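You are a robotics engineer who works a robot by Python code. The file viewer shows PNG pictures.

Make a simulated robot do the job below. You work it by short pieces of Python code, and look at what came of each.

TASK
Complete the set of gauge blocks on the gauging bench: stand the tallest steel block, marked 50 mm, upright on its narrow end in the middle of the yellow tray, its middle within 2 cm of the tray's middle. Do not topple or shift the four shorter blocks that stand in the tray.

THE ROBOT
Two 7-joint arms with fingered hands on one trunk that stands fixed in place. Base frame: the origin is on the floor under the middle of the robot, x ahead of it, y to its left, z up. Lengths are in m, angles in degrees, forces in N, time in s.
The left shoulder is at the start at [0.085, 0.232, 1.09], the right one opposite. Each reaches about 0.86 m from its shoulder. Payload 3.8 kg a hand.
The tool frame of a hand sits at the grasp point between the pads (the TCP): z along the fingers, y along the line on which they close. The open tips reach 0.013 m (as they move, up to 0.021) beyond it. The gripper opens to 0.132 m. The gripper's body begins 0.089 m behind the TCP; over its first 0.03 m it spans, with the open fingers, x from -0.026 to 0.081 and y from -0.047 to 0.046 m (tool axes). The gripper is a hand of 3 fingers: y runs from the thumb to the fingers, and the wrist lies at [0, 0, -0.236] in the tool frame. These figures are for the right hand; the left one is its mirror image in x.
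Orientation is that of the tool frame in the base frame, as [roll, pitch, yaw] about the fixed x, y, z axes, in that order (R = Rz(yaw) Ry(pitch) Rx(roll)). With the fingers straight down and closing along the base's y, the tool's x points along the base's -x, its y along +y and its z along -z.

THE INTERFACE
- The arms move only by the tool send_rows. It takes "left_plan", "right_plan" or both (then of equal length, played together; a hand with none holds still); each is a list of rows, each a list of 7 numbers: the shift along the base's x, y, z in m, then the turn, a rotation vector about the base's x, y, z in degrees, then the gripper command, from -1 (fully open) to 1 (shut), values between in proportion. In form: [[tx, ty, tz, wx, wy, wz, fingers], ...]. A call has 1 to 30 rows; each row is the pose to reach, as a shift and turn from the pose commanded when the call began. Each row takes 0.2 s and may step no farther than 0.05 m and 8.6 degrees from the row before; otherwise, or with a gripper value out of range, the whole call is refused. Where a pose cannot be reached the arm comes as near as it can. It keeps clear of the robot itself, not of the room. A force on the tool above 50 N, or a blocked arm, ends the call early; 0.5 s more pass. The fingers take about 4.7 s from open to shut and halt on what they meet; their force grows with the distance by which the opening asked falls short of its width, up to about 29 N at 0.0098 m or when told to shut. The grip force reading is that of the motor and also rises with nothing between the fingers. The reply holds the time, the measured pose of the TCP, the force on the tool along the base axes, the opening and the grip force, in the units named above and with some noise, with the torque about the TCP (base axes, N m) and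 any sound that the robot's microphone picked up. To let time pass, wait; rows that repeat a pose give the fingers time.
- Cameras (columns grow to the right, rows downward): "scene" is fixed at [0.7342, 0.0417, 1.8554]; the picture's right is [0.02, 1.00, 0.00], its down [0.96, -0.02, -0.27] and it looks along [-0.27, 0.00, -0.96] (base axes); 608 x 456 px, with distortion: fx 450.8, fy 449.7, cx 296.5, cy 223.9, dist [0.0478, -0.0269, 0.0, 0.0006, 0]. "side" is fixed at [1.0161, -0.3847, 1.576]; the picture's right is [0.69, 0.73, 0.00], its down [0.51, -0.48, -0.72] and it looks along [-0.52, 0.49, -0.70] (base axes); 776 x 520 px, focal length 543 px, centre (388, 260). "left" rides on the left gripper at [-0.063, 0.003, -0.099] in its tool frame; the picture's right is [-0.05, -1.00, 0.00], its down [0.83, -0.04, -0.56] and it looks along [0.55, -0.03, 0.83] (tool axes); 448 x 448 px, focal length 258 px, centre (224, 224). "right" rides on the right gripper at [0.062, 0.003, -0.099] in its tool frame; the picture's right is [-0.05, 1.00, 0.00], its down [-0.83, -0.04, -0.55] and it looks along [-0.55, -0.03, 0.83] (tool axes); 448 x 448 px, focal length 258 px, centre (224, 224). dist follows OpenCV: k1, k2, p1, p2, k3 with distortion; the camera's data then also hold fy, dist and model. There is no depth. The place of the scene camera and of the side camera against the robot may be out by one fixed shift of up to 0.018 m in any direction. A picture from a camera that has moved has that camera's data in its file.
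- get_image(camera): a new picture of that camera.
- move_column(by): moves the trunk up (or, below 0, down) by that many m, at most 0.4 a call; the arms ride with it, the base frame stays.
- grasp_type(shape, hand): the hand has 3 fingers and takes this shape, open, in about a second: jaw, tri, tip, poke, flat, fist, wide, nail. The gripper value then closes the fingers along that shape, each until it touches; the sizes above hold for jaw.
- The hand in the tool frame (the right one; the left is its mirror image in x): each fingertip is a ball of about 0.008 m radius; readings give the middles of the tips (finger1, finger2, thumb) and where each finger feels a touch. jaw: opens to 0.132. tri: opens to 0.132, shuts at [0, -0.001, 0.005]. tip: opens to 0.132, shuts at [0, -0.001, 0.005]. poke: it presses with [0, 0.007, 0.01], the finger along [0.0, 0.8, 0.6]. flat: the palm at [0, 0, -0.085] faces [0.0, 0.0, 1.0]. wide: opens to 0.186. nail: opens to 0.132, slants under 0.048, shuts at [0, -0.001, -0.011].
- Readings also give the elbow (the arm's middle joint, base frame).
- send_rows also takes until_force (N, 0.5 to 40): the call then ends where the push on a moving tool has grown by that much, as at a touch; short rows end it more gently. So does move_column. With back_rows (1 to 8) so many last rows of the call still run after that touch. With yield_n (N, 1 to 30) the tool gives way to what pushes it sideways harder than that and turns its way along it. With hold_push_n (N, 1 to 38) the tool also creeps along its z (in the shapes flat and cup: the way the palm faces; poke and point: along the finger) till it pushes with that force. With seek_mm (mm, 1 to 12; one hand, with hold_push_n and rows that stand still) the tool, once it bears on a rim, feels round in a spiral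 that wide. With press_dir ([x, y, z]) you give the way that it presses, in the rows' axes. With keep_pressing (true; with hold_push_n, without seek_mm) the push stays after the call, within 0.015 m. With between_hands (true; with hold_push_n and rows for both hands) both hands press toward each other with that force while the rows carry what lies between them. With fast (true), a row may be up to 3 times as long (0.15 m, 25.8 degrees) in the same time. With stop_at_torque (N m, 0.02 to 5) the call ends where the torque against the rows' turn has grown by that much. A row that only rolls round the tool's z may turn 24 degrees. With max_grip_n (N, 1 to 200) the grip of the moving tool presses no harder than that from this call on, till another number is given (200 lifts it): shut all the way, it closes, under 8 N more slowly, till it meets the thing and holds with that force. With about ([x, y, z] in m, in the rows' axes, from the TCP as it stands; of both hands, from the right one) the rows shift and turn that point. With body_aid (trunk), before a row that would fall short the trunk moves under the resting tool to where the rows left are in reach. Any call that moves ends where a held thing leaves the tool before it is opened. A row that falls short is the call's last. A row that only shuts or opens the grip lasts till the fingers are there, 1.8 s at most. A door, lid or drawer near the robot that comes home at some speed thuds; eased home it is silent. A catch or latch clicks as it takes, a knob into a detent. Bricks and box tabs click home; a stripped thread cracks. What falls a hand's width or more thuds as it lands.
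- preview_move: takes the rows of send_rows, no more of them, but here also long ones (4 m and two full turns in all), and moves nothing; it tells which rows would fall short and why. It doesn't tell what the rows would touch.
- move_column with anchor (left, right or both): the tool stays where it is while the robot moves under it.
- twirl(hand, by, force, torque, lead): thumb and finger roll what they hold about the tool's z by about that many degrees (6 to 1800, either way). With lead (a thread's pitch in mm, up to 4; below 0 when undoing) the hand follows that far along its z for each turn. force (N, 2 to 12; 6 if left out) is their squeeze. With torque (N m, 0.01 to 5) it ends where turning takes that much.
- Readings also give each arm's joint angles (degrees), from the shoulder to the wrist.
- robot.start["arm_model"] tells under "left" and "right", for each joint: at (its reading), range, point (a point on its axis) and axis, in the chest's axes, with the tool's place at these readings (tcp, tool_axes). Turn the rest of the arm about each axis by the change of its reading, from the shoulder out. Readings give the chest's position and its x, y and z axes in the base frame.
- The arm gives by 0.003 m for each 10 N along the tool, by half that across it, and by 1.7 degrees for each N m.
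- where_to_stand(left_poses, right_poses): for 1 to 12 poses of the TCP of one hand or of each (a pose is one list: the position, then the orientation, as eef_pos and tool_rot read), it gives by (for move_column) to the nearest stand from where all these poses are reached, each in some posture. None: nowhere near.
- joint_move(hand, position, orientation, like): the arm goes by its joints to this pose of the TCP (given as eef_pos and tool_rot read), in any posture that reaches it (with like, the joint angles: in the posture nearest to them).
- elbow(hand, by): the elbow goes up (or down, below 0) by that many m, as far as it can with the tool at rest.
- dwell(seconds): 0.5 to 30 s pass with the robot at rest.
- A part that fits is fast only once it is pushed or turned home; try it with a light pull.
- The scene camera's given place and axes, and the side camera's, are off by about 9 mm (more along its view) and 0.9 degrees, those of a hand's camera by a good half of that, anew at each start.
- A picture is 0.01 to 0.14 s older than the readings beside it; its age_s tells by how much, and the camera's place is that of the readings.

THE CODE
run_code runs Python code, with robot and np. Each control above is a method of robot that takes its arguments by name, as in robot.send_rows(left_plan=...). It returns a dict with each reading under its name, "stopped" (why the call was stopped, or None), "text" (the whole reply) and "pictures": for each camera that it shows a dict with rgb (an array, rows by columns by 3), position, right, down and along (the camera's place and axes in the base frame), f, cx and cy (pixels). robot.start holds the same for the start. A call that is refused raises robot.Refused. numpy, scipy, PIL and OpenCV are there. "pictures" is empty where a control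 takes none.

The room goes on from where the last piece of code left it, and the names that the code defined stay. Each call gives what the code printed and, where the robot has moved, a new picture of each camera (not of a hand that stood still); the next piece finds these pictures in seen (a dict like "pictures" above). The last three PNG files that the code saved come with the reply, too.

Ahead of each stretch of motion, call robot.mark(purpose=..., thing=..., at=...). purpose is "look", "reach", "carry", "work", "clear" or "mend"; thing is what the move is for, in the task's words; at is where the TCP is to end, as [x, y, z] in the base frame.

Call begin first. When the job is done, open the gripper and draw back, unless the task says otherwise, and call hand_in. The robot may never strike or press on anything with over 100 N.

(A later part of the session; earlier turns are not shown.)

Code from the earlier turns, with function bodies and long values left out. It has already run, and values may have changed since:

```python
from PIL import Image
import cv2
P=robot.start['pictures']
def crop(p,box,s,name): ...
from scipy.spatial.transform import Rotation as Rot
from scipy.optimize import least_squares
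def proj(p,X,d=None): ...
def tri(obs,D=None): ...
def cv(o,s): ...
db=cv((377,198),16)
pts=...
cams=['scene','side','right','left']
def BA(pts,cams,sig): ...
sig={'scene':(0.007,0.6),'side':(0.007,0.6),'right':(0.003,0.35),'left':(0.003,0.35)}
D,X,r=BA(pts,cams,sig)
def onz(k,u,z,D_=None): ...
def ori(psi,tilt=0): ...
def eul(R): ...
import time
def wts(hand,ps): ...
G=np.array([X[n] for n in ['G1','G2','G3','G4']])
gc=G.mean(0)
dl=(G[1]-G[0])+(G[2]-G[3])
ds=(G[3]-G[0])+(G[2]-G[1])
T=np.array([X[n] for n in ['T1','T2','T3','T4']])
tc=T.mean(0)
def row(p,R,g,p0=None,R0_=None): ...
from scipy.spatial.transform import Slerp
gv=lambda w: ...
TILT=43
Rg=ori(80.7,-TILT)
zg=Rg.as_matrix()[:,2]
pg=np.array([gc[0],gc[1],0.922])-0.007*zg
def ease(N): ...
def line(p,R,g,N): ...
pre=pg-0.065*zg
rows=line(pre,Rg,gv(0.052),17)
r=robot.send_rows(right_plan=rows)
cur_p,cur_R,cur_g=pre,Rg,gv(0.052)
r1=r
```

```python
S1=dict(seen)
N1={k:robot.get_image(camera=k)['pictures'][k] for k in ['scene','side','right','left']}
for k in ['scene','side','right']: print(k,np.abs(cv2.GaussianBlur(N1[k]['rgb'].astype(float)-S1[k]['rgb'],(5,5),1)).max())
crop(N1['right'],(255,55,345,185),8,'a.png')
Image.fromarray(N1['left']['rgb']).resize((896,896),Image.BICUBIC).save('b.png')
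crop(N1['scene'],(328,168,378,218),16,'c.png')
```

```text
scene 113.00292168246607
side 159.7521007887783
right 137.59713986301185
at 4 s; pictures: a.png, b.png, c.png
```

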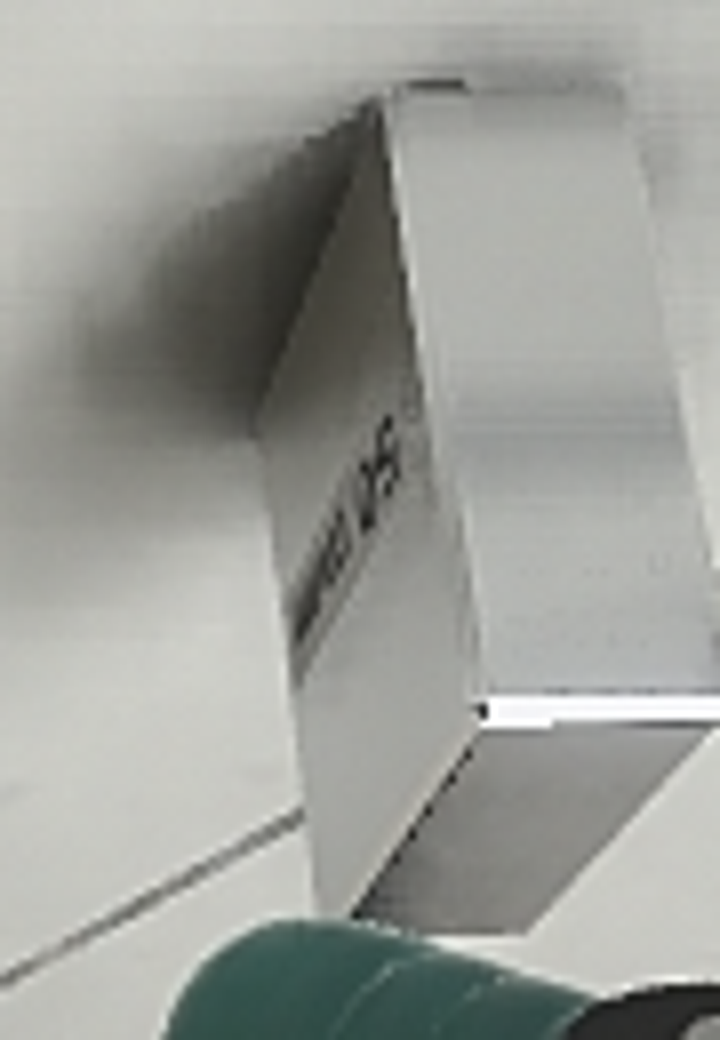

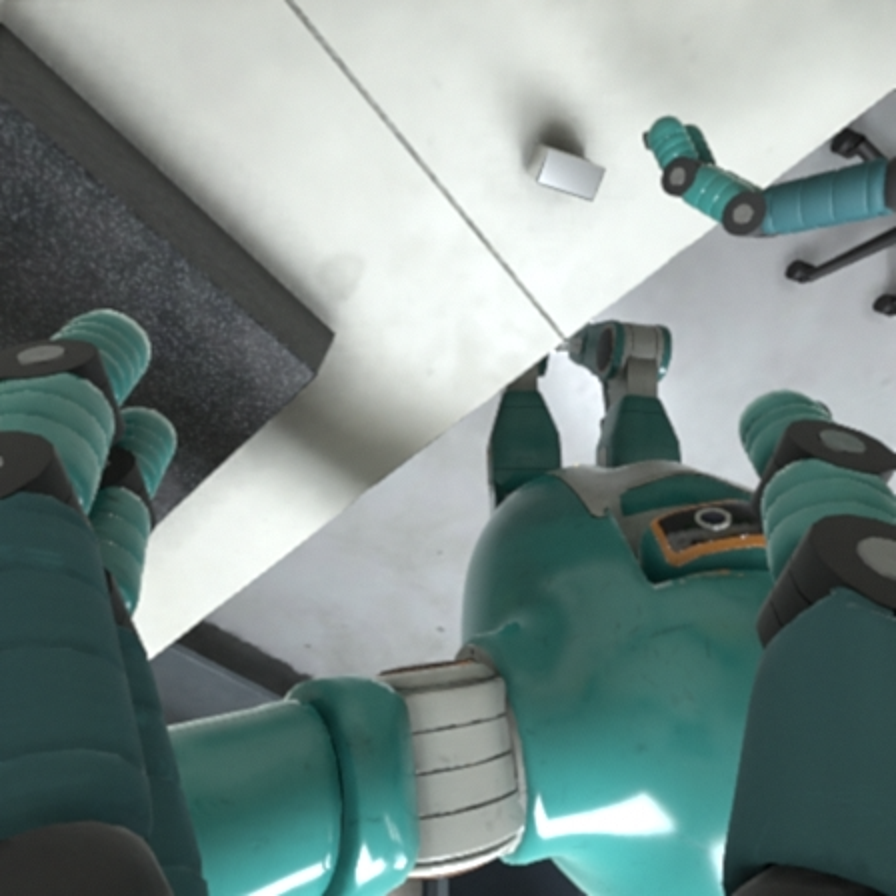

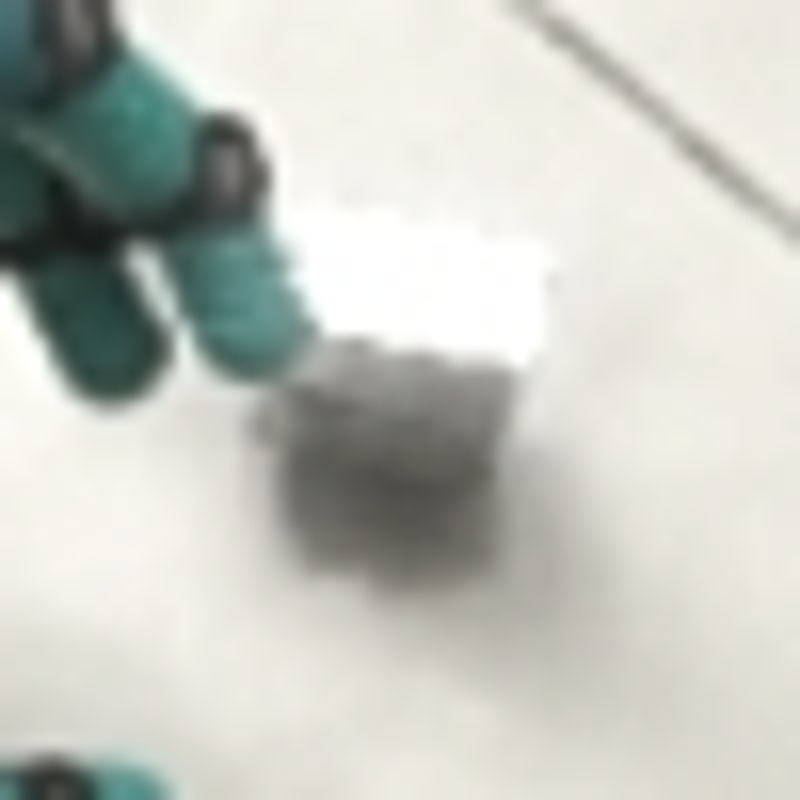

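```python
time.sleep(0.6)
rr={k:robot.get_image(camera=k) for k in ['scene','side','right','left']}
N2={k:v['pictures'][k] for k,v in rr.items()}
print(rr['left']['text'])
for k in N2: print(k,np.abs(cv2.GaussianBlur(N1[k]['rgb'].astype(float)-N2[k]['rgb'],(5,5),1)).max())
crop(N2['right'],(275,55,365,185),8,'a.png')
crop(N2['left'],(255,60,315,110),14,'b.png')
Image.fromarray(N2['scene']['rgb']).resize((1216,912),Image.BICUBIC).save('c.png')
```

```text
taken
scene 2.7595362211112757
side 2.433055495192871
right 9.945459055411897
left 6.314303656643187
at 4 s; pictures: a.png, b.png, c.png
```

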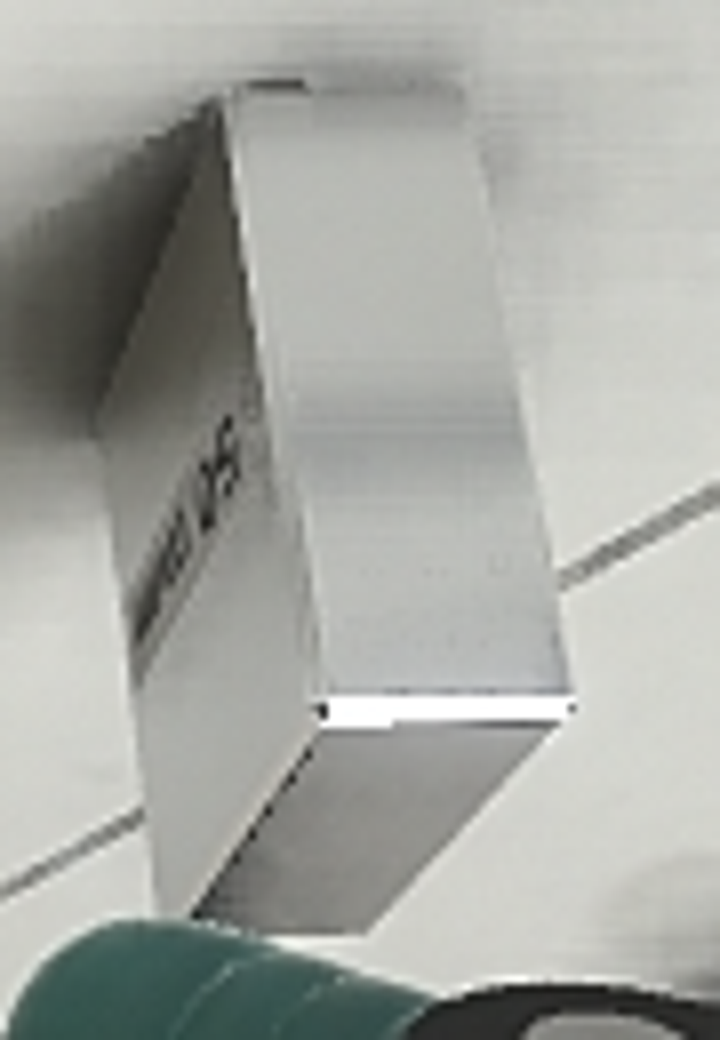

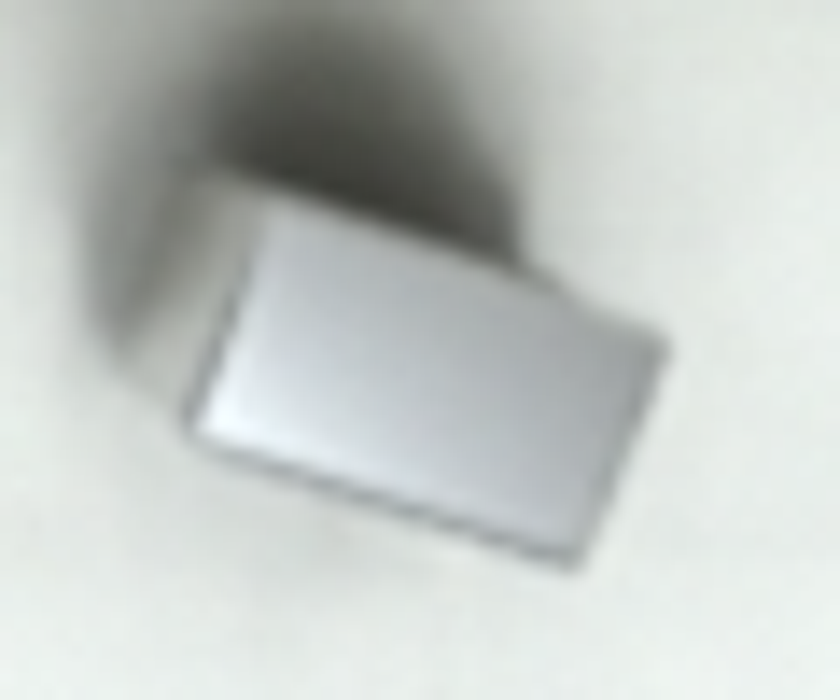

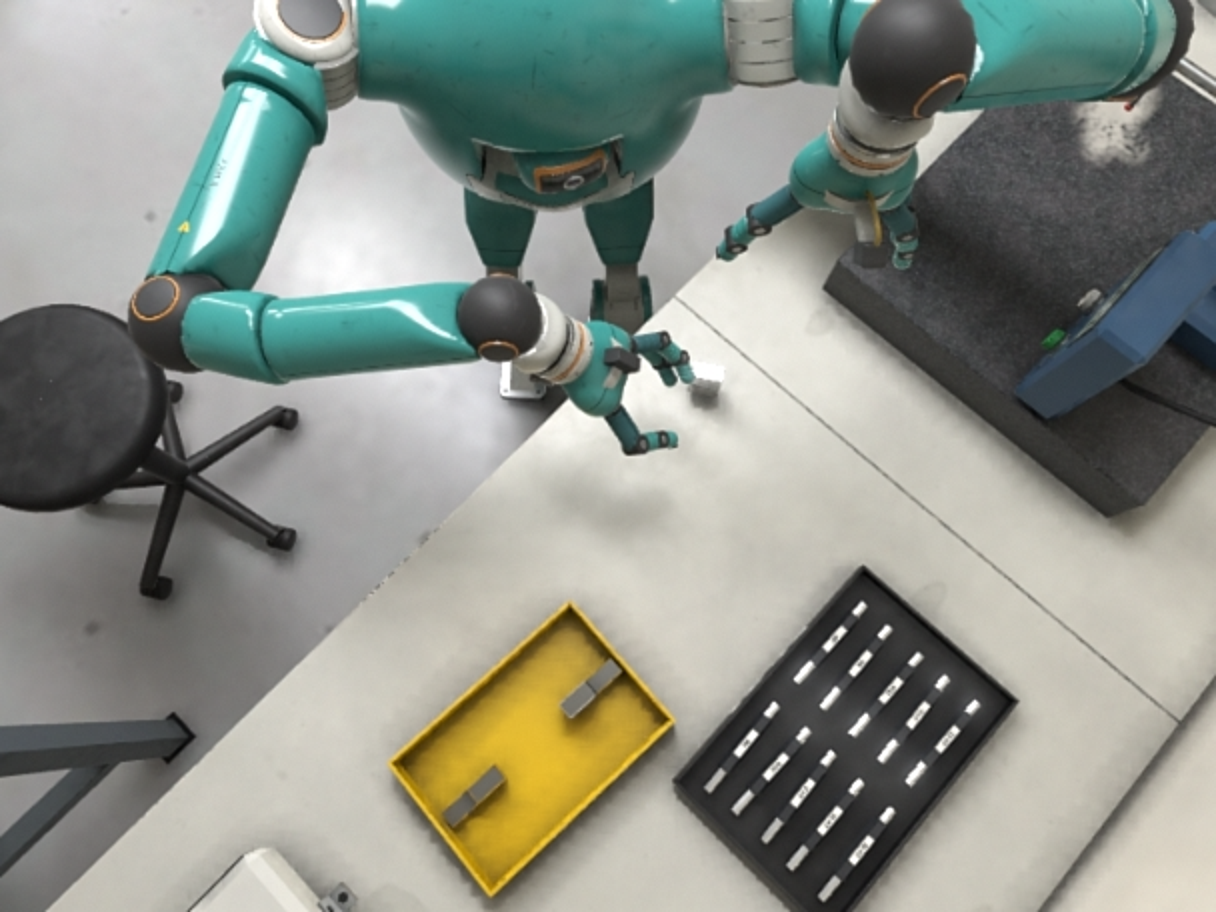

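```python
def projc(p,Xw,d):
    R=np.array([p['right'],p['down'],p['along']])
    return proj(p,Xw,np.concatenate([R.T@d[:3],R.T@d[3:]]))
def corner(b,dim,su,sv,top):
    x,y,z,a=b; u=np.array([np.cos(a),np.sin(a),0]); v=np.array([-np.sin(a),np.cos(a),0])
    return np.array([x,y,z+(0.05 if top else 0)])+su*dim[0]/2*u+sv*dim[1]/2*v
r2=cv((275,55),8); l2=cv((255,60),14); s2=cv((328,168),16)
# (block pose index, camera, picture, su, sv, top, pixel, sigma)
bobs=[]
for n,(su,sv) in {'G1':(-1,1),'G2':(1,1),'G3':(1,-1),'G4':(-1,-1)}.items():
    for k,u in pts[n].items(): bobs.append((0,k,P[k],su,sv,1,u,0.6))
bobs+=[(0,'side',P['side'],-1,-1,0,db(338,660),0.8),(0,'side',P['side'],-1,1,0,db(250,585),0.8)]
bobs+=[(1,'right',N2['right'],-1,-1,1,r2(318,712),0.8),(1,'right',N2['right'],-1,1,1,r2(584,710),0.8),(1,'right',N2['right'],1,1,1,r2(368,938),0.8),
       (1,'right',N2['right'],-1,-1,0,r2(224,84),0.8),(1,'right',N2['right'],-1,1,0,r2(466,84),1),(1,'right',N2['right'],1,-1,0,r2(92,432),1),
       (1,'left',N2['left'],-1,1,1,l2(577,577),0.6),(1,'left',N2['left'],1,1,1,l2(180,432),0.6),(1,'left',N2['left'],1,-1,1,l2(272,190),0.8),(1,'left',N2['left'],-1,-1,1,l2(674,335),0.6),
       (1,'scene',N2['scene'],1,1,1,s2(558,242),0.7),(1,'scene',N2['scene'],1,-1,1,s2(532,372),0.7)]
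pobs=[(n,k,P[k],u,0.5) for n in pts if n[0]!='G' for k,u in pts[n].items()]
def BA2(nb=2):
    names=sorted({o[0] for o in pobs})
    x0=np.concatenate([np.zeros(24),[0.034,0.017,0.889],np.tile([0.44,0.17,1.4],nb)]+[X[n] for n in names])
    def un(x):
        return {k:x[6*i:6*i+6] for i,k in enumerate(cams)},x[24:26],[[q[0],q[1],x[26],q[2]] for q in x[27:27+3*nb].reshape(-1,3)],dict(zip(names,x[27+3*nb:].reshape(-1,3)))
    def fun(x):
        Dc,dim,B,Xp=un(x); r=[]
        for k in cams: r+=list(Dc[k][:3]/sig[k][0])+list(Dc[k][3:]/np.radians(sig[k][1]))
        for i,k,p,su,sv,t,u,s in bobs: r+=list((projc(p,corner(B[i],dim,su,sv,t),Dc[k])-u)/s)
        for n,k,p,u,s in pobs: r+=list((projc(p,Xp[n],Dc[k])-u)/s)
        for k,p,Xw,u,s in kobs: r+=list((projc(p,Xw,Dc[k])-u)/s)
        return np.array(r)
    r=least_squares(fun,x0,x_scale=0.01); return un(r.x)+(r,)
kobs=[]
Dc,dim,B,Xp,res=BA2()
def rep():
    for k in Dc: print(k,Dc[k][:3].round(4),np.degrees(Dc[k][3:]).round(2))
    print(dim,[(np.round(b[:3],4),round(np.degrees(b[3]),1)) for b in B],res.cost,np.abs(res.fun).max())
    print('tray',np.mean([Xp['T%d'%i] for i in (1,2,3,4)],0))
rep()
# overlay of the fingertips as a check on the hand camera's mounting
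def tipsw(r,h='right'):
    R=Rot.from_euler('xyz',r[h+'_tool_rot'],degrees=True); return np.array(r[h+'_eef_pos'])+R.apply(np.array(r[h+'_fingertips']))
im=cv2.resize(N2['right']['rgb'][150:290,90:350],None,fx=5,fy=5,interpolation=cv2.INTER_CUBIC)
for t in tipsw(r1):
    u=projc(N2['right'],t,Dc['right']); d=(t-N2['right']['position'])@N2['right']['along']; print(u,d)
    cv2.circle(im,(int((u[0]-90)*5),int((u[1]-150)*5)),int(5*258*0.008/d),(255,0,0),1)
Image.fromarray(im).save('a.png')
```

```text
scene [-0.0031  0.0013  0.001 ] [-0.19 -0.26  0.86]
side [ 0.     -0.0029 -0.0105] [-0.37 -0.25 -0.05]
right [0.0017 0.0004 0.0061] [ 0.44 -0.    0.16]
left [0.0021 0.0033 0.0002] [-0.19  0.17  0.12]
[0.03452438 0.01771983] [(array([0.4601, 0.1715, 0.8819]), np.float64(80.9)), (array([0.4005, 0.1661, 0.8819]), np.float64(76.1))] 19.689154076485345 2.0468272828940224
tray [ 0.77696197 -0.02987056  0.91886259]
[297.72931511 184.73704232] 0.1135492008048671
[291.09404038 233.42466923] 0.1263570715967915
[143.79946198 219.35742377] 0.12109768217615362
at 4 s; pictures: a.png
```

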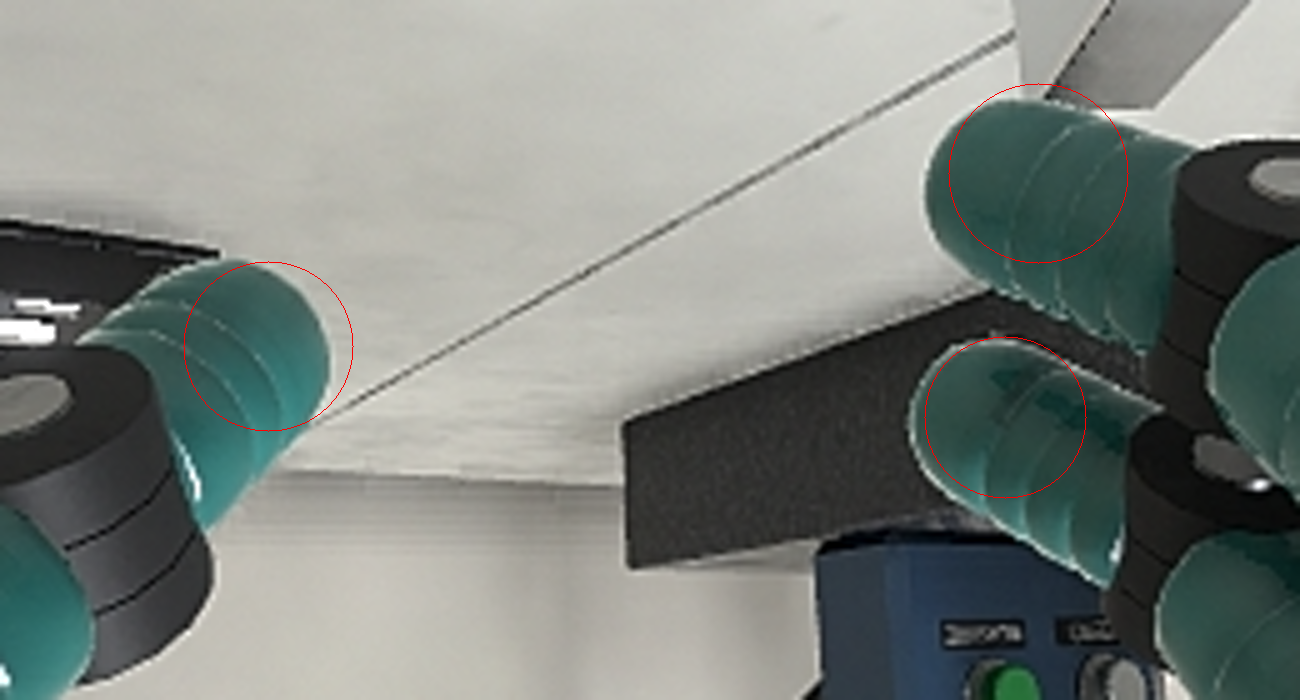

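```python
def overlay(p,k,box,s,tips,name=None):
    im=np.array(Image.fromarray(p['rgb']).crop(box).resize(((box[2]-box[0])*s,(box[3]-box[1])*s),Image.BICUBIC))
    for t in tips:
        u=projc(p,t,Dc[k]); d=(t-p['position'])@p['along']; c=((u[0]-box[0])*s,(u[1]-box[1])*s); print(k,np.round(c))
        cv2.circle(im,(int(c[0]),int(c[1])),int(s*p['f']*0.008/d),(255,0,0),1)
    if name: Image.fromarray(im).save(name)
    return im
f2=cv((90,150),5); TR=tipsw(r1); TL=tipsw(r1,'left')
kobs=[('right',N2['right'],TR[0],f2(1015,188),1.3),('right',N2['right'],TR[1],f2(990,418),1.3),('right',N2['right'],TR[2],f2(245,345),1.3)]
Dc,dim,B,Xp,res=BA2(); rep()
overlay(N2['left'],'left',(0,40,448,260),3,list(TL)+list(TR),'a.png')
overlay(N2['scene'],'scene',(300,100,470,240),7,list(TL)+list(TR),'b.png')
overlay(N2['side'],'side',(340,50,450,240),6,list(TL)+list(TR),'c.png');
```

```text
scene [-0.0028  0.0012  0.0016] [-0.14 -0.23  0.69]
side [ 0.0013 -0.0039 -0.0086] [-0.38 -0.34 -0.2 ]
right [ 0.0036 -0.0001  0.0063] [ 0.43 -0.05  0.06]
left [0.0016 0.0042 0.0007] [-0.28  0.14  0.09]
[0.03455791 0.01774595] [(array([0.4585, 0.1722, 0.8814]), np.float64(81.0)), (array([0.3988, 0.1666, 0.8814]), np.float64(76.1))] 22.249548414080188 2.107112666609793
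tray [ 0.77599942 -0.02833553  0.91882848]
left [150. 394.]
left [199. 533.]
left [1132.  507.]
left [1017.   95.]
left [987.  81.]
left [1117. -193.]
scene [1077.  205.]
scene [1065.  116.]
scene [456. 183.]
scene [250. 630.]
scene [313. 620.]
scene [254. 839.]
side [543.  95.]
side [486.  71.]
side [142. 244.]
side [171. 912.]
side [219. 849.]
side [316. 996.]
at 4 s; pictures: a.png, b.png, c.png
```

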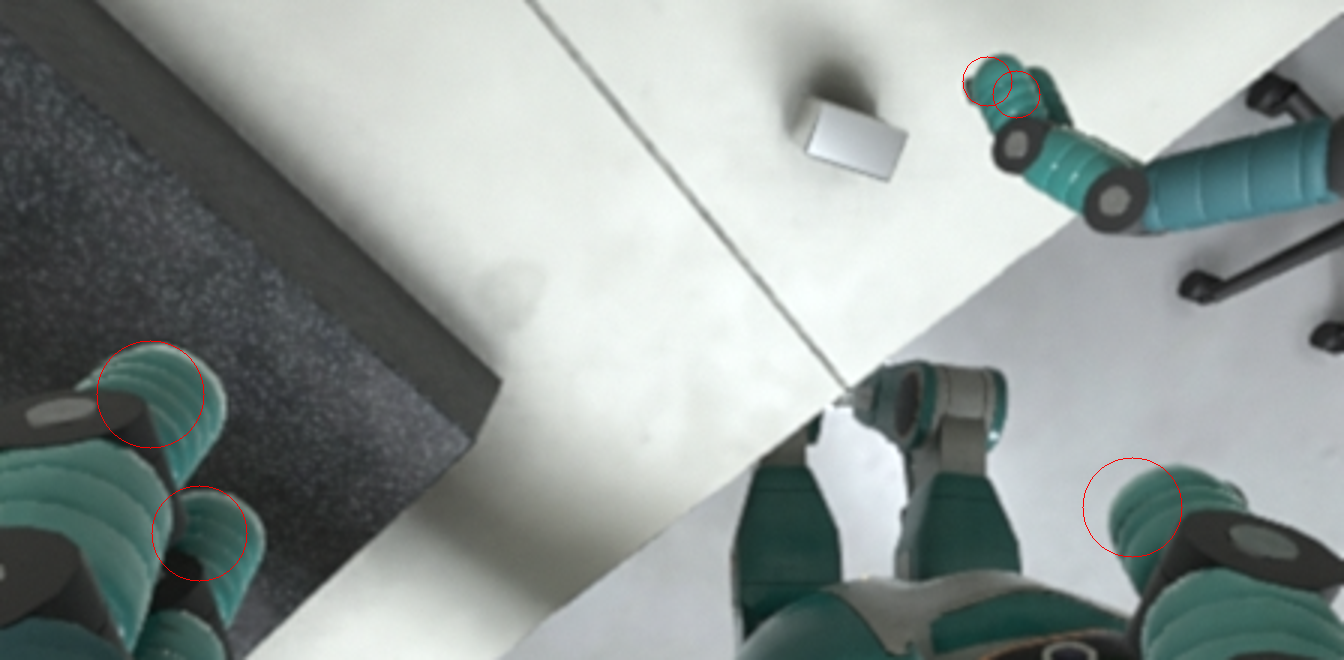

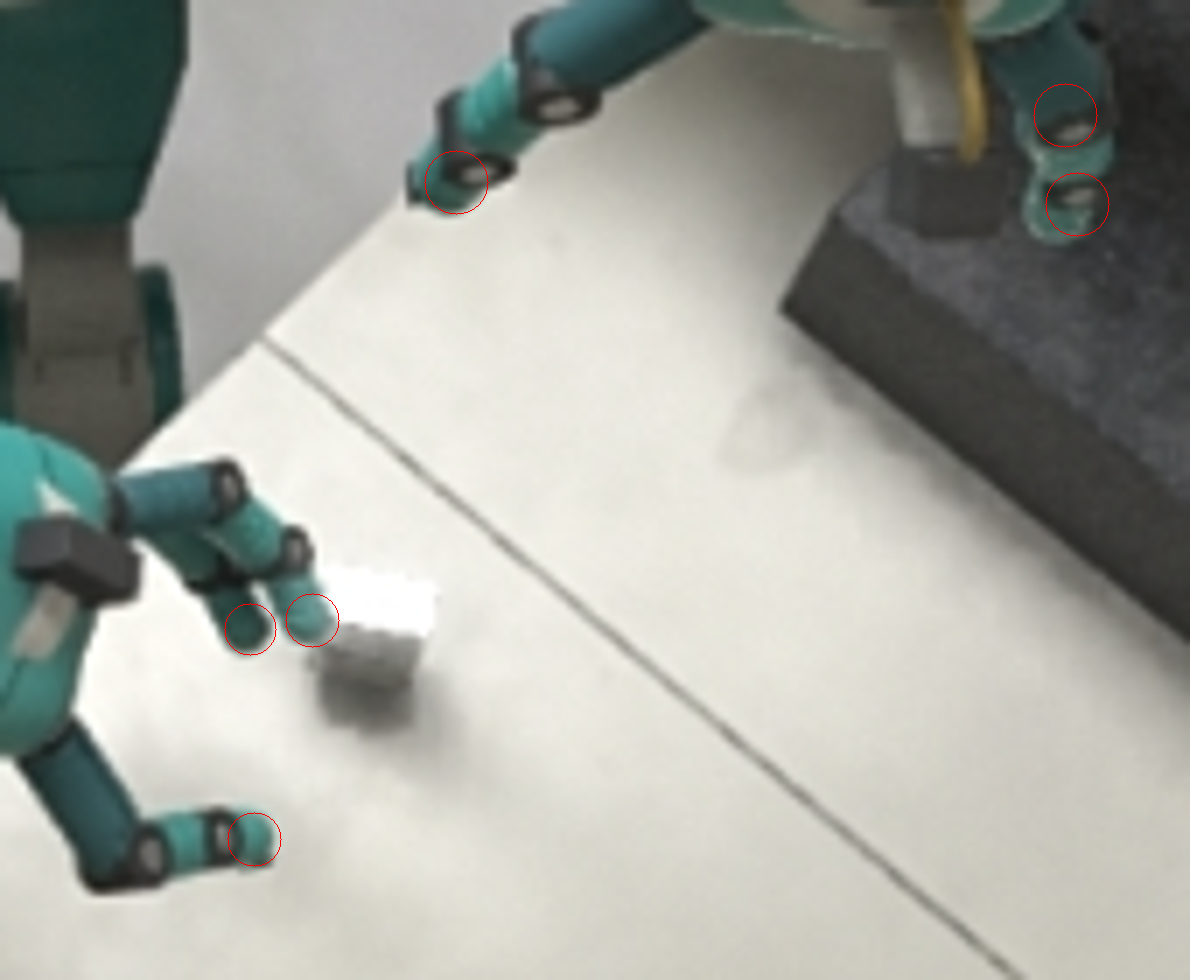

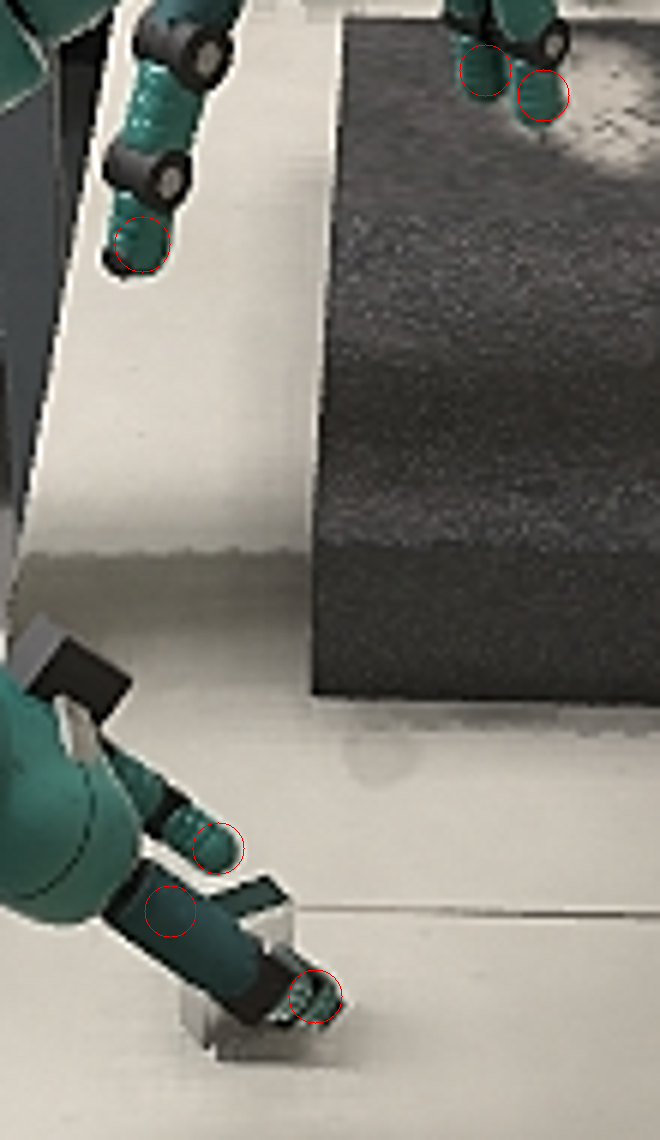

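```python
fl=cv((0,40),3); fs=cv((300,100),7); fd=cv((340,50),6)
kobs+=[('left',N2['left'],TL[0],fl(173,396),1.5),('left',N2['left'],TL[1],fl(216,535),1.5),('left',N2['left'],TL[2],fl(1158,515),1.5),('left',N2['left'],TR[1],fl(997,80),1),
 ('scene',N2['scene'],TL[0],fs(1056,212),.7),('scene',N2['scene'],TL[2],fs(447,183),.7),('scene',N2['scene'],TR[0],fs(246,630),.5),('scene',N2['scene'],TR[1],fs(309,621),.5),('scene',N2['scene'],TR[2],fs(251,838),.5),
 ('side',N2['side'],TL[0],fd(538,102),.5),('side',N2['side'],TL[1],fd(482,75),.5),('side',N2['side'],TL[2],fd(138,250),.6),('side',N2['side'],TR[1],fd(214,850),.5)]
Dc,dim,B,Xp,res=BA2(); rep()
for n in Xp: print(n,Xp[n].round(4))
b=B[1]; Rg=ori(np.degrees(b[3]),-TILT); zg=Rg.as_matrix()[:,2]
pg=np.array([b[0],b[1],b[2]+0.034])-0.005*zg
print(pg, pg-0.05*zg)
print(robot.preview_move(right_plan=[row(pg-0.05*zg,Rg,cur_g),row(pg,Rg,cur_g)])['text'])
```

```text
scene [-0.0016  0.0035 -0.0051] [-0.02 -0.24  0.69]
side [ 0.0024 -0.0027 -0.0134] [-0.32 -0.32 -0.27]
right [ 0.0036 -0.0005  0.0068] [ 0.22 -0.    0.1 ]
left [-0.0022  0.0036  0.0013] [-0.34  0.33  0.18]
[0.03478301 0.01786675] [(array([0.4583, 0.1746, 0.8803]), np.float64(81.0)), (array([0.3985, 0.169 , 0.8803]), np.float64(76.1))] 29.336004967059203 2.2603956802021252
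tray [ 0.7783138  -0.02757644  0.91824357]
A1 [7.454e-01 6.000e-04 9.256e-01]
A2 [0.7576 0.0107 0.9266]
A3 [0.7235 0.026  0.9252]
A4 [0.7352 0.0363 0.926 ]
B1 [ 0.7997 -0.0659  0.9114]
B2 [ 0.8124 -0.0552  0.9121]
B3 [ 0.8225 -0.0916  0.9108]
B4 [ 0.8346 -0.0818  0.9121]
T1 [0.6412 0.0124 0.9172]
T2 [0.7621 0.1151 0.9173]
T3 [ 0.9158 -0.0681  0.9186]
T4 [ 0.7941 -0.1696  0.9199]
[0.39764346 0.16565602 0.91798576] [0.38945536 0.13255376 0.95455344]
every row is in reach
right fingertips at the last pose, as now bent (base frame): [[0.364, 0.169, 0.905], [0.369, 0.186, 0.922], [0.433, 0.159, 0.915]]
at 4 s; pictures: scene, side
```

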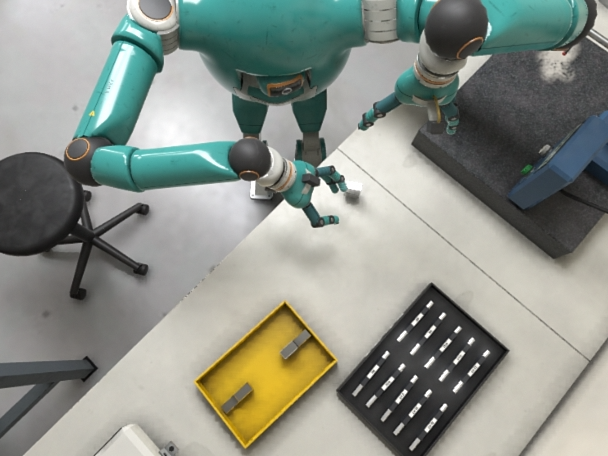

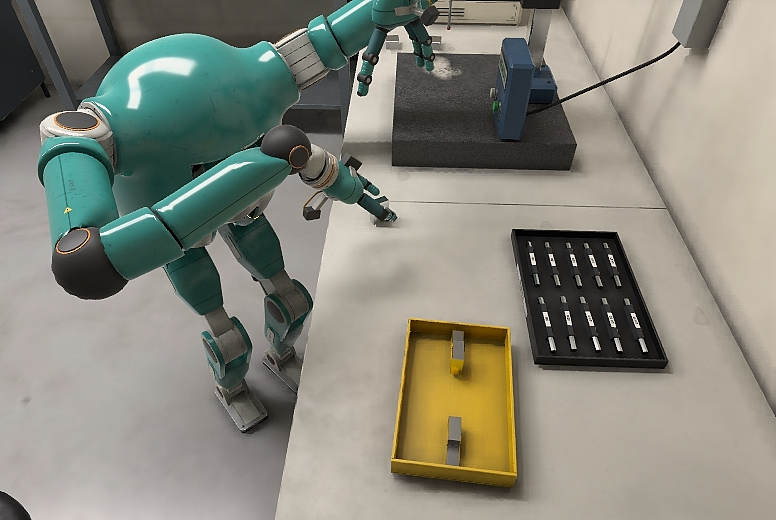

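```python
from math import comb
def bez(Ps,s):
    n=len(Ps)-1; return sum(comb(n,i)*s**i*(1-s)**(n-i)*np.array(Ps[i]) for i in range(n+1))
def curve(ctrl,R,g,N,rs=(0,1)):
    sl=Slerp([0,1],Rot.concatenate([cur_R,R])); out=[]
    for i,s in enumerate(ease(N)):
        q=np.clip((s-rs[0])/(rs[1]-rs[0]),0,1)
        out.append((bez([cur_p]+ctrl,s),sl(q),cur_g+(g-cur_g)*(i+1)/N))
    return out
def boxdist(q,b,dim,h=0.05):
    a=b[3]; d=q-np.array([b[0],b[1],b[2]+h/2]); l=np.abs([d[0]*np.cos(a)+d[1]*np.sin(a),-d[0]*np.sin(a)+d[1]*np.cos(a),d[2]])-[dim[0]/2,dim[1]/2,h/2]
    return np.linalg.norm(np.maximum(l,0))
path=curve([pg-0.065*zg,pg-0.05*zg,pg],Rg,gv(0.045),11,(0,0.7))
tips=np.array(r1['right_fingertips'])
cl=[min(boxdist(p+R.apply(t),b,dim) for t in tips)-0.008 for p,R,g in path]; print(np.round(cl,3))
assert min(cl)>0.011
robot.mark(purpose='reach',thing='50 mm steel gauge block',at=[float(v) for v in pg])
r=robot.send_rows(right_plan=[row(*q) for q in path]); print(r['text'])
cur_p,cur_R,cur_g=path[-1]; r3=r
```

```text
[0.034 0.031 0.03  0.028 0.026 0.023 0.02  0.017 0.016 0.016 0.016]
t: 6.6
left_eef_pos: [0.3708, 0.2369, 1.1546]
left_tool_rot: [-179.8, 0.0, -179.9]
left_wrist_force: [0.8, 0.5, 1.4]
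left_torque: [-0.01, -0.03, -0.02]
left_finger_gap: 0.132
left_grip_force: 0.0
left_shape: jaw
left_fingertips: [[-0.0117, 0.0743, 0.0046], [0.0125, 0.0744, 0.005], [-0.0002, -0.0752, 0.0049]]
left_joint angles: [148.9, 84.5, -72.9, 107.5, -49.4, 115.1, -23.9]
left_elbow: [0.2418, 0.4685, 1.2484]
right_eef_pos: [0.3985, 0.1642, 0.9186]
right_tool_rot: [-179.8, 43.1, -103.9]
right_wrist_force: [-0.7, 0.2, 0.2]
right_torque: [-0.04, 0.01, 0.0]
right_finger_gap: 0.0461
right_grip_force: 0.1
right_shape: jaw
right_fingertips: [[0.0118, 0.0308, 0.0056], [-0.0121, 0.0312, 0.0062], [0.0002, -0.0316, 0.0038]]
right_joint angles: [109.0, 37.7, -67.9, 119.5, -113.4, 58.4, 124.6]
right_elbow: [0.4095, -0.2846, 1.0631]
right joints allow a turn about the tool's z of: [90.0, -360.0]
trunk travel left (down, up): [-0.372, 0.109]
chest position: [0.0423, -0.001, 1.072]
chest axes: [[0.8909, 0.0, -0.4541], [0.0, 1.0, 0.0], [0.4541, 0.0, 0.8909]]
at 7 s; pictures: scene, right, side
```

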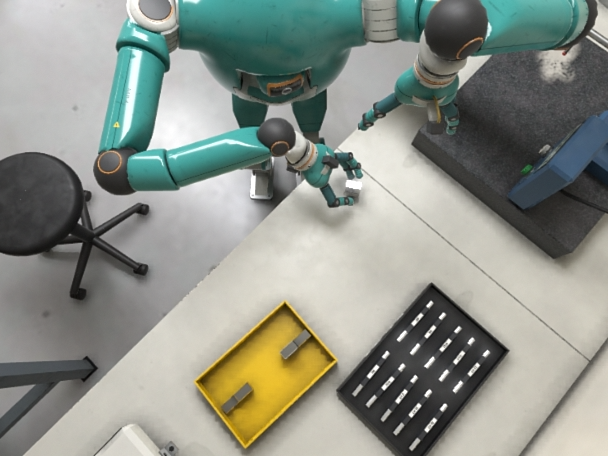

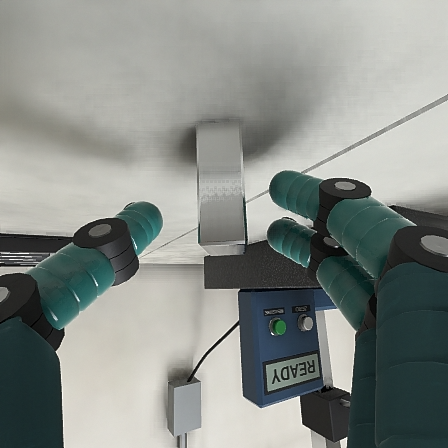

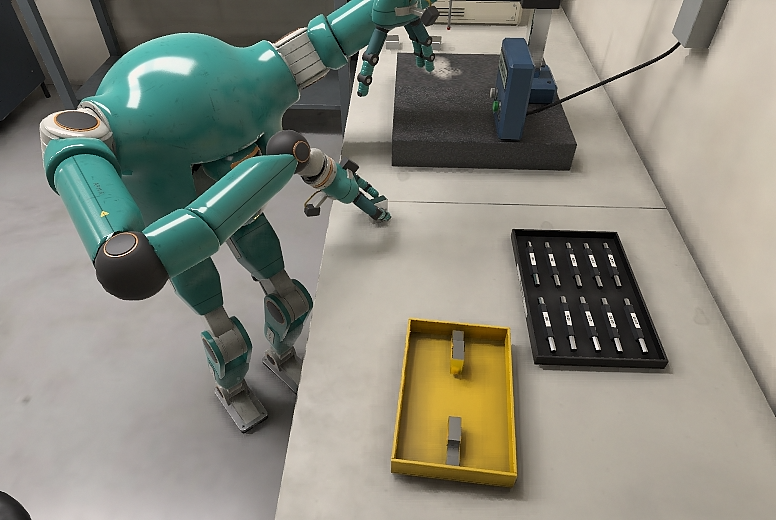

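```python
N3={k:robot.get_image(camera=k)['pictures'][k] for k in ['scene','side','right','left']}
def drawbox(im,p,k,box,s,b,dim,col=(0,255,0)):
    for su in(-1,1):
        for sv in(-1,1):
            for t in (0,1):
                u=projc(p,corner(b,dim,su,sv,t),Dc[k]); cv2.circle(im,(int((u[0]-box[0])*s),int((u[1]-box[1])*s)),3,col,-1)
    return im
for k,box,s,n in [('right',(120,105,320,275),6,'a.png'),('left',(240,30,380,150),7,'b.png'),('scene',(320,145,380,215),13,'c.png')]:
    Image.fromarray(drawbox(overlay(N3[k],k,box,s,tipsw(r3)),N3[k],k,box,s,b,dim)).save(n)
print(N3['right']['position'],seen['right']['position'],cur_p)
```

```text
right [1013.  482.]
right [990. 759.]
right [149. 678.]
left [272. 580.]
left [192. 569.]
left [402. 172.]
scene [406. 411.]
scene [520. 395.]
scene [387. 736.]
[0.3682 0.0558 0.9478] [0.3682 0.0558 0.9478] [0.39764346 0.16565602 0.91798576]
at 7 s; pictures: a.png, b.png, c.png
```

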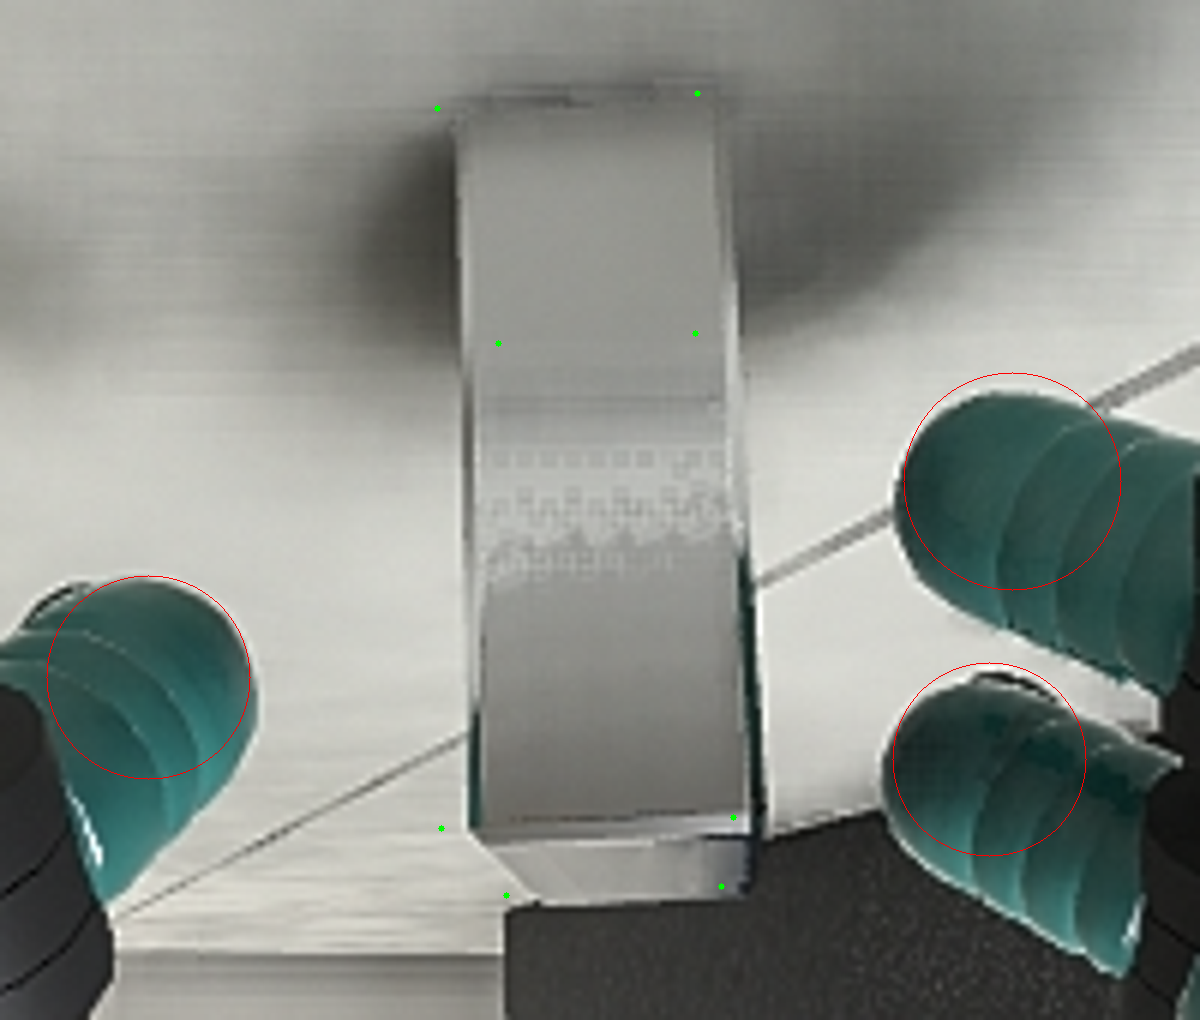

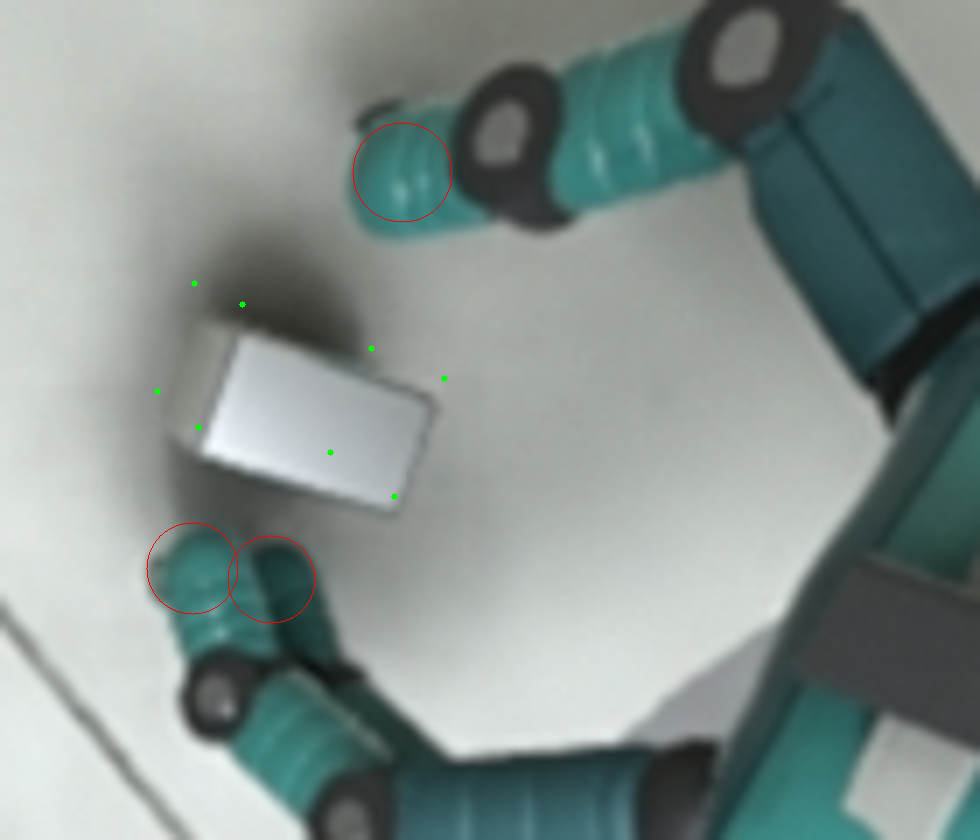

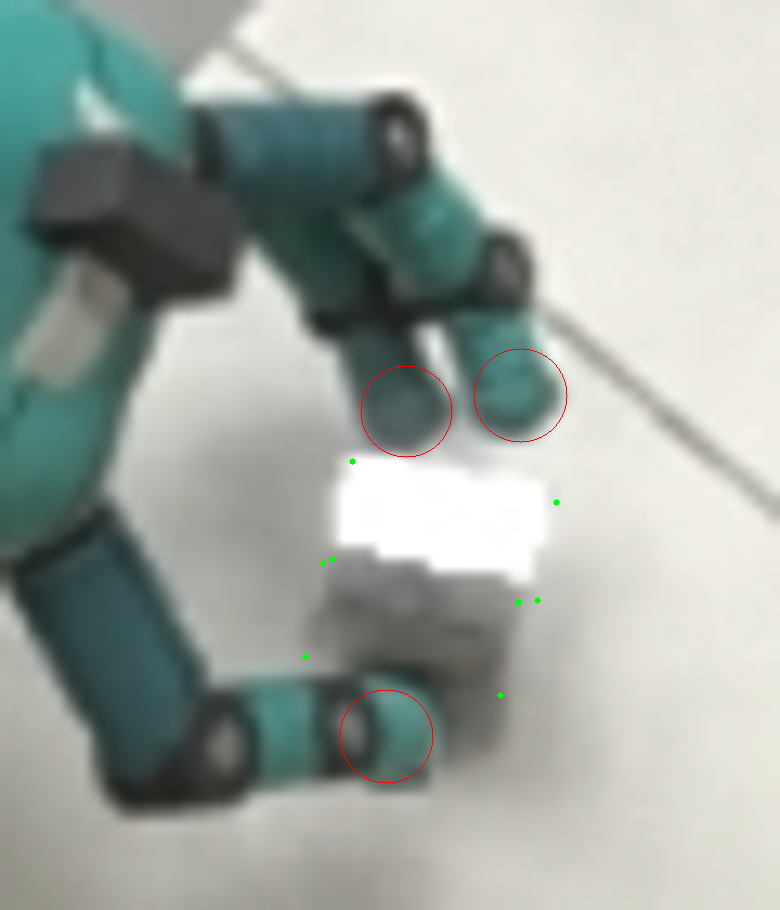

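```python
r4=cv((120,105),6); l4=cv((240,30),7); s4=cv((320,145),13)
bobs+=[(2,'right',N3['right'],-1,-1,1,r4(468,838),0.8),(2,'right',N3['right'],-1,1,1,r4(768,825),0.8),(2,'right',N3['right'],1,1,1,r4(752,895),0.8),(2,'right',N3['right'],1,-1,1,r4(535,906),0.8),
       (2,'right',N3['right'],-1,-1,0,r4(455,100),1),(2,'right',N3['right'],-1,1,0,r4(725,86),1),
       (2,'left',N3['left'],-1,1,1,l4(394,517),0.6),(2,'left',N3['left'],1,1,1,l4(193,458),0.6),(2,'left',N3['left'],1,-1,1,l4(238,328),0.8),(2,'left',N3['left'],-1,-1,1,l4(441,396),0.6),
       (2,'scene',N3['scene'],1,1,1,s4(552,482),0.7),(2,'scene',N3['scene'],1,-1,1,s4(535,584),0.7),(2,'scene',N3['scene'],-1,-1,1,s4(330,546),0.7),(2,'scene',N3['scene'],-1,1,1,s4(345,450),0.7)]
T3=tipsw(r3)
kobs+=[('right',N3['right'],T3[0],r4(1003,498),1.3),('right',N3['right'],T3[1],r4(980,772),1.3),('right',N3['right'],T3[2],r4(152,682),1.3)]
Dc,dim,B,Xp,res=BA2(3); rep()
b=B[2]
Rm=Rot.from_euler('xyz',r3['right_tool_rot'],degrees=True)
print('block pt in tool',Rm.inv().apply(np.array([b[0],b[1],b[2]+0.034])-r3['right_eef_pos']))
a=b[3]
for t in T3:
    d=t-np.array(b[:3]); print(np.round([d[0]*np.cos(a)+d[1]*np.sin(a),-d[0]*np.sin(a)+d[1]*np.cos(a),d[2]],4))
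```

```text
scene [-0.0007  0.0035 -0.0052] [-0.02 -0.31  0.7 ]
side [ 0.0028 -0.0024 -0.0135] [-0.31 -0.35 -0.24]
right [ 0.004  -0.0011  0.007 ] [ 0.14 -0.09  0.13]
left [-0.0027  0.0037  0.0013] [-0.28  0.5   0.26]
[0.03491794 0.01796377] [(array([0.4586, 0.1741, 0.8807]), np.float64(81.1)), (array([0.3986, 0.1683, 0.8807]), np.float64(76.1)), (array([0.3957, 0.1681, 0.8807]), np.float64(77.3))] 38.300287224995486 2.3360639300089456
tray [ 0.77833836 -0.02782876  0.91822153]
block pt in tool [0.00034562 0.00370325 0.00497102]
[-0.0073  0.0273  0.0256]
[0.0106 0.0273 0.0415]
[-0.0015 -0.0353  0.035 ]
at 7 s; pictures: none, as the robot has not moved
```

```python
Rg=ori(77.0,-TILT); yg=Rg.as_matrix()[:,1]
pg2=cur_p+0.0037*yg
rows=line(pg2,Rg,gv(0.028),3)
rows+=[row(pg2,Rg,gv(0.022)),row(pg2,Rg,1.0)]
robot.mark(purpose='reach',thing='50 mm steel gauge block',at=[float(v) for v in pg2])
r=robot.send_rows(right_plan=rows,max_grip_n=16); 
def show(r): print('\n'.join(l for l in r['text'].split('\n') if not l.startswith('left_') or 'elbow' in l))
show(r); cur_p,cur_R,cur_g=pg2,Rg,1.0; r5=r; print(pg2)
```

```text
t: 9.1
left_elbow: [0.2418, 0.4685, 1.2484]
right_eef_pos: [0.3948, 0.1652, 0.9196]
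right_tool_rot: [179.7, 43.0, -103.2]
right_wrist_force: [0.1, -1.0, 0.3]
right_mean force: [-0.06, 0.17, 0.0]
right_torque: [0.0, 0.04, 0.01]
right_finger_gap: 0.0133
right_grip_force: 16.0
right_shape: jaw
right_fingertips: [[0.0125, 0.0146, 0.0053], [-0.0121, 0.0138, 0.0048], [0.0003, -0.0152, 0.0048]]
right_touch: [[0.0112, 0.0086, 0.0049], [-0.0122, 0.0087, 0.0048], [0.0, -0.0085, 0.0041]]
right_joint angles: [108.9, 37.5, -67.8, 119.4, -112.6, 58.1, 123.7]
right_elbow: [0.4066, -0.2875, 1.0608]
right joints allow a turn about the tool's z of: [90.0, -360.0]
trunk travel left (down, up): [-0.372, 0.109]
chest position: [0.0424, -0.001, 1.072]
chest axes: [[0.8909, 0.0, -0.4542], [0.0, 1.0, 0.0], [0.4542, 0.0, 0.8909]]
[0.39403829 0.16648834 0.91798576]
at 9 s; pictures: scene, right, side
```

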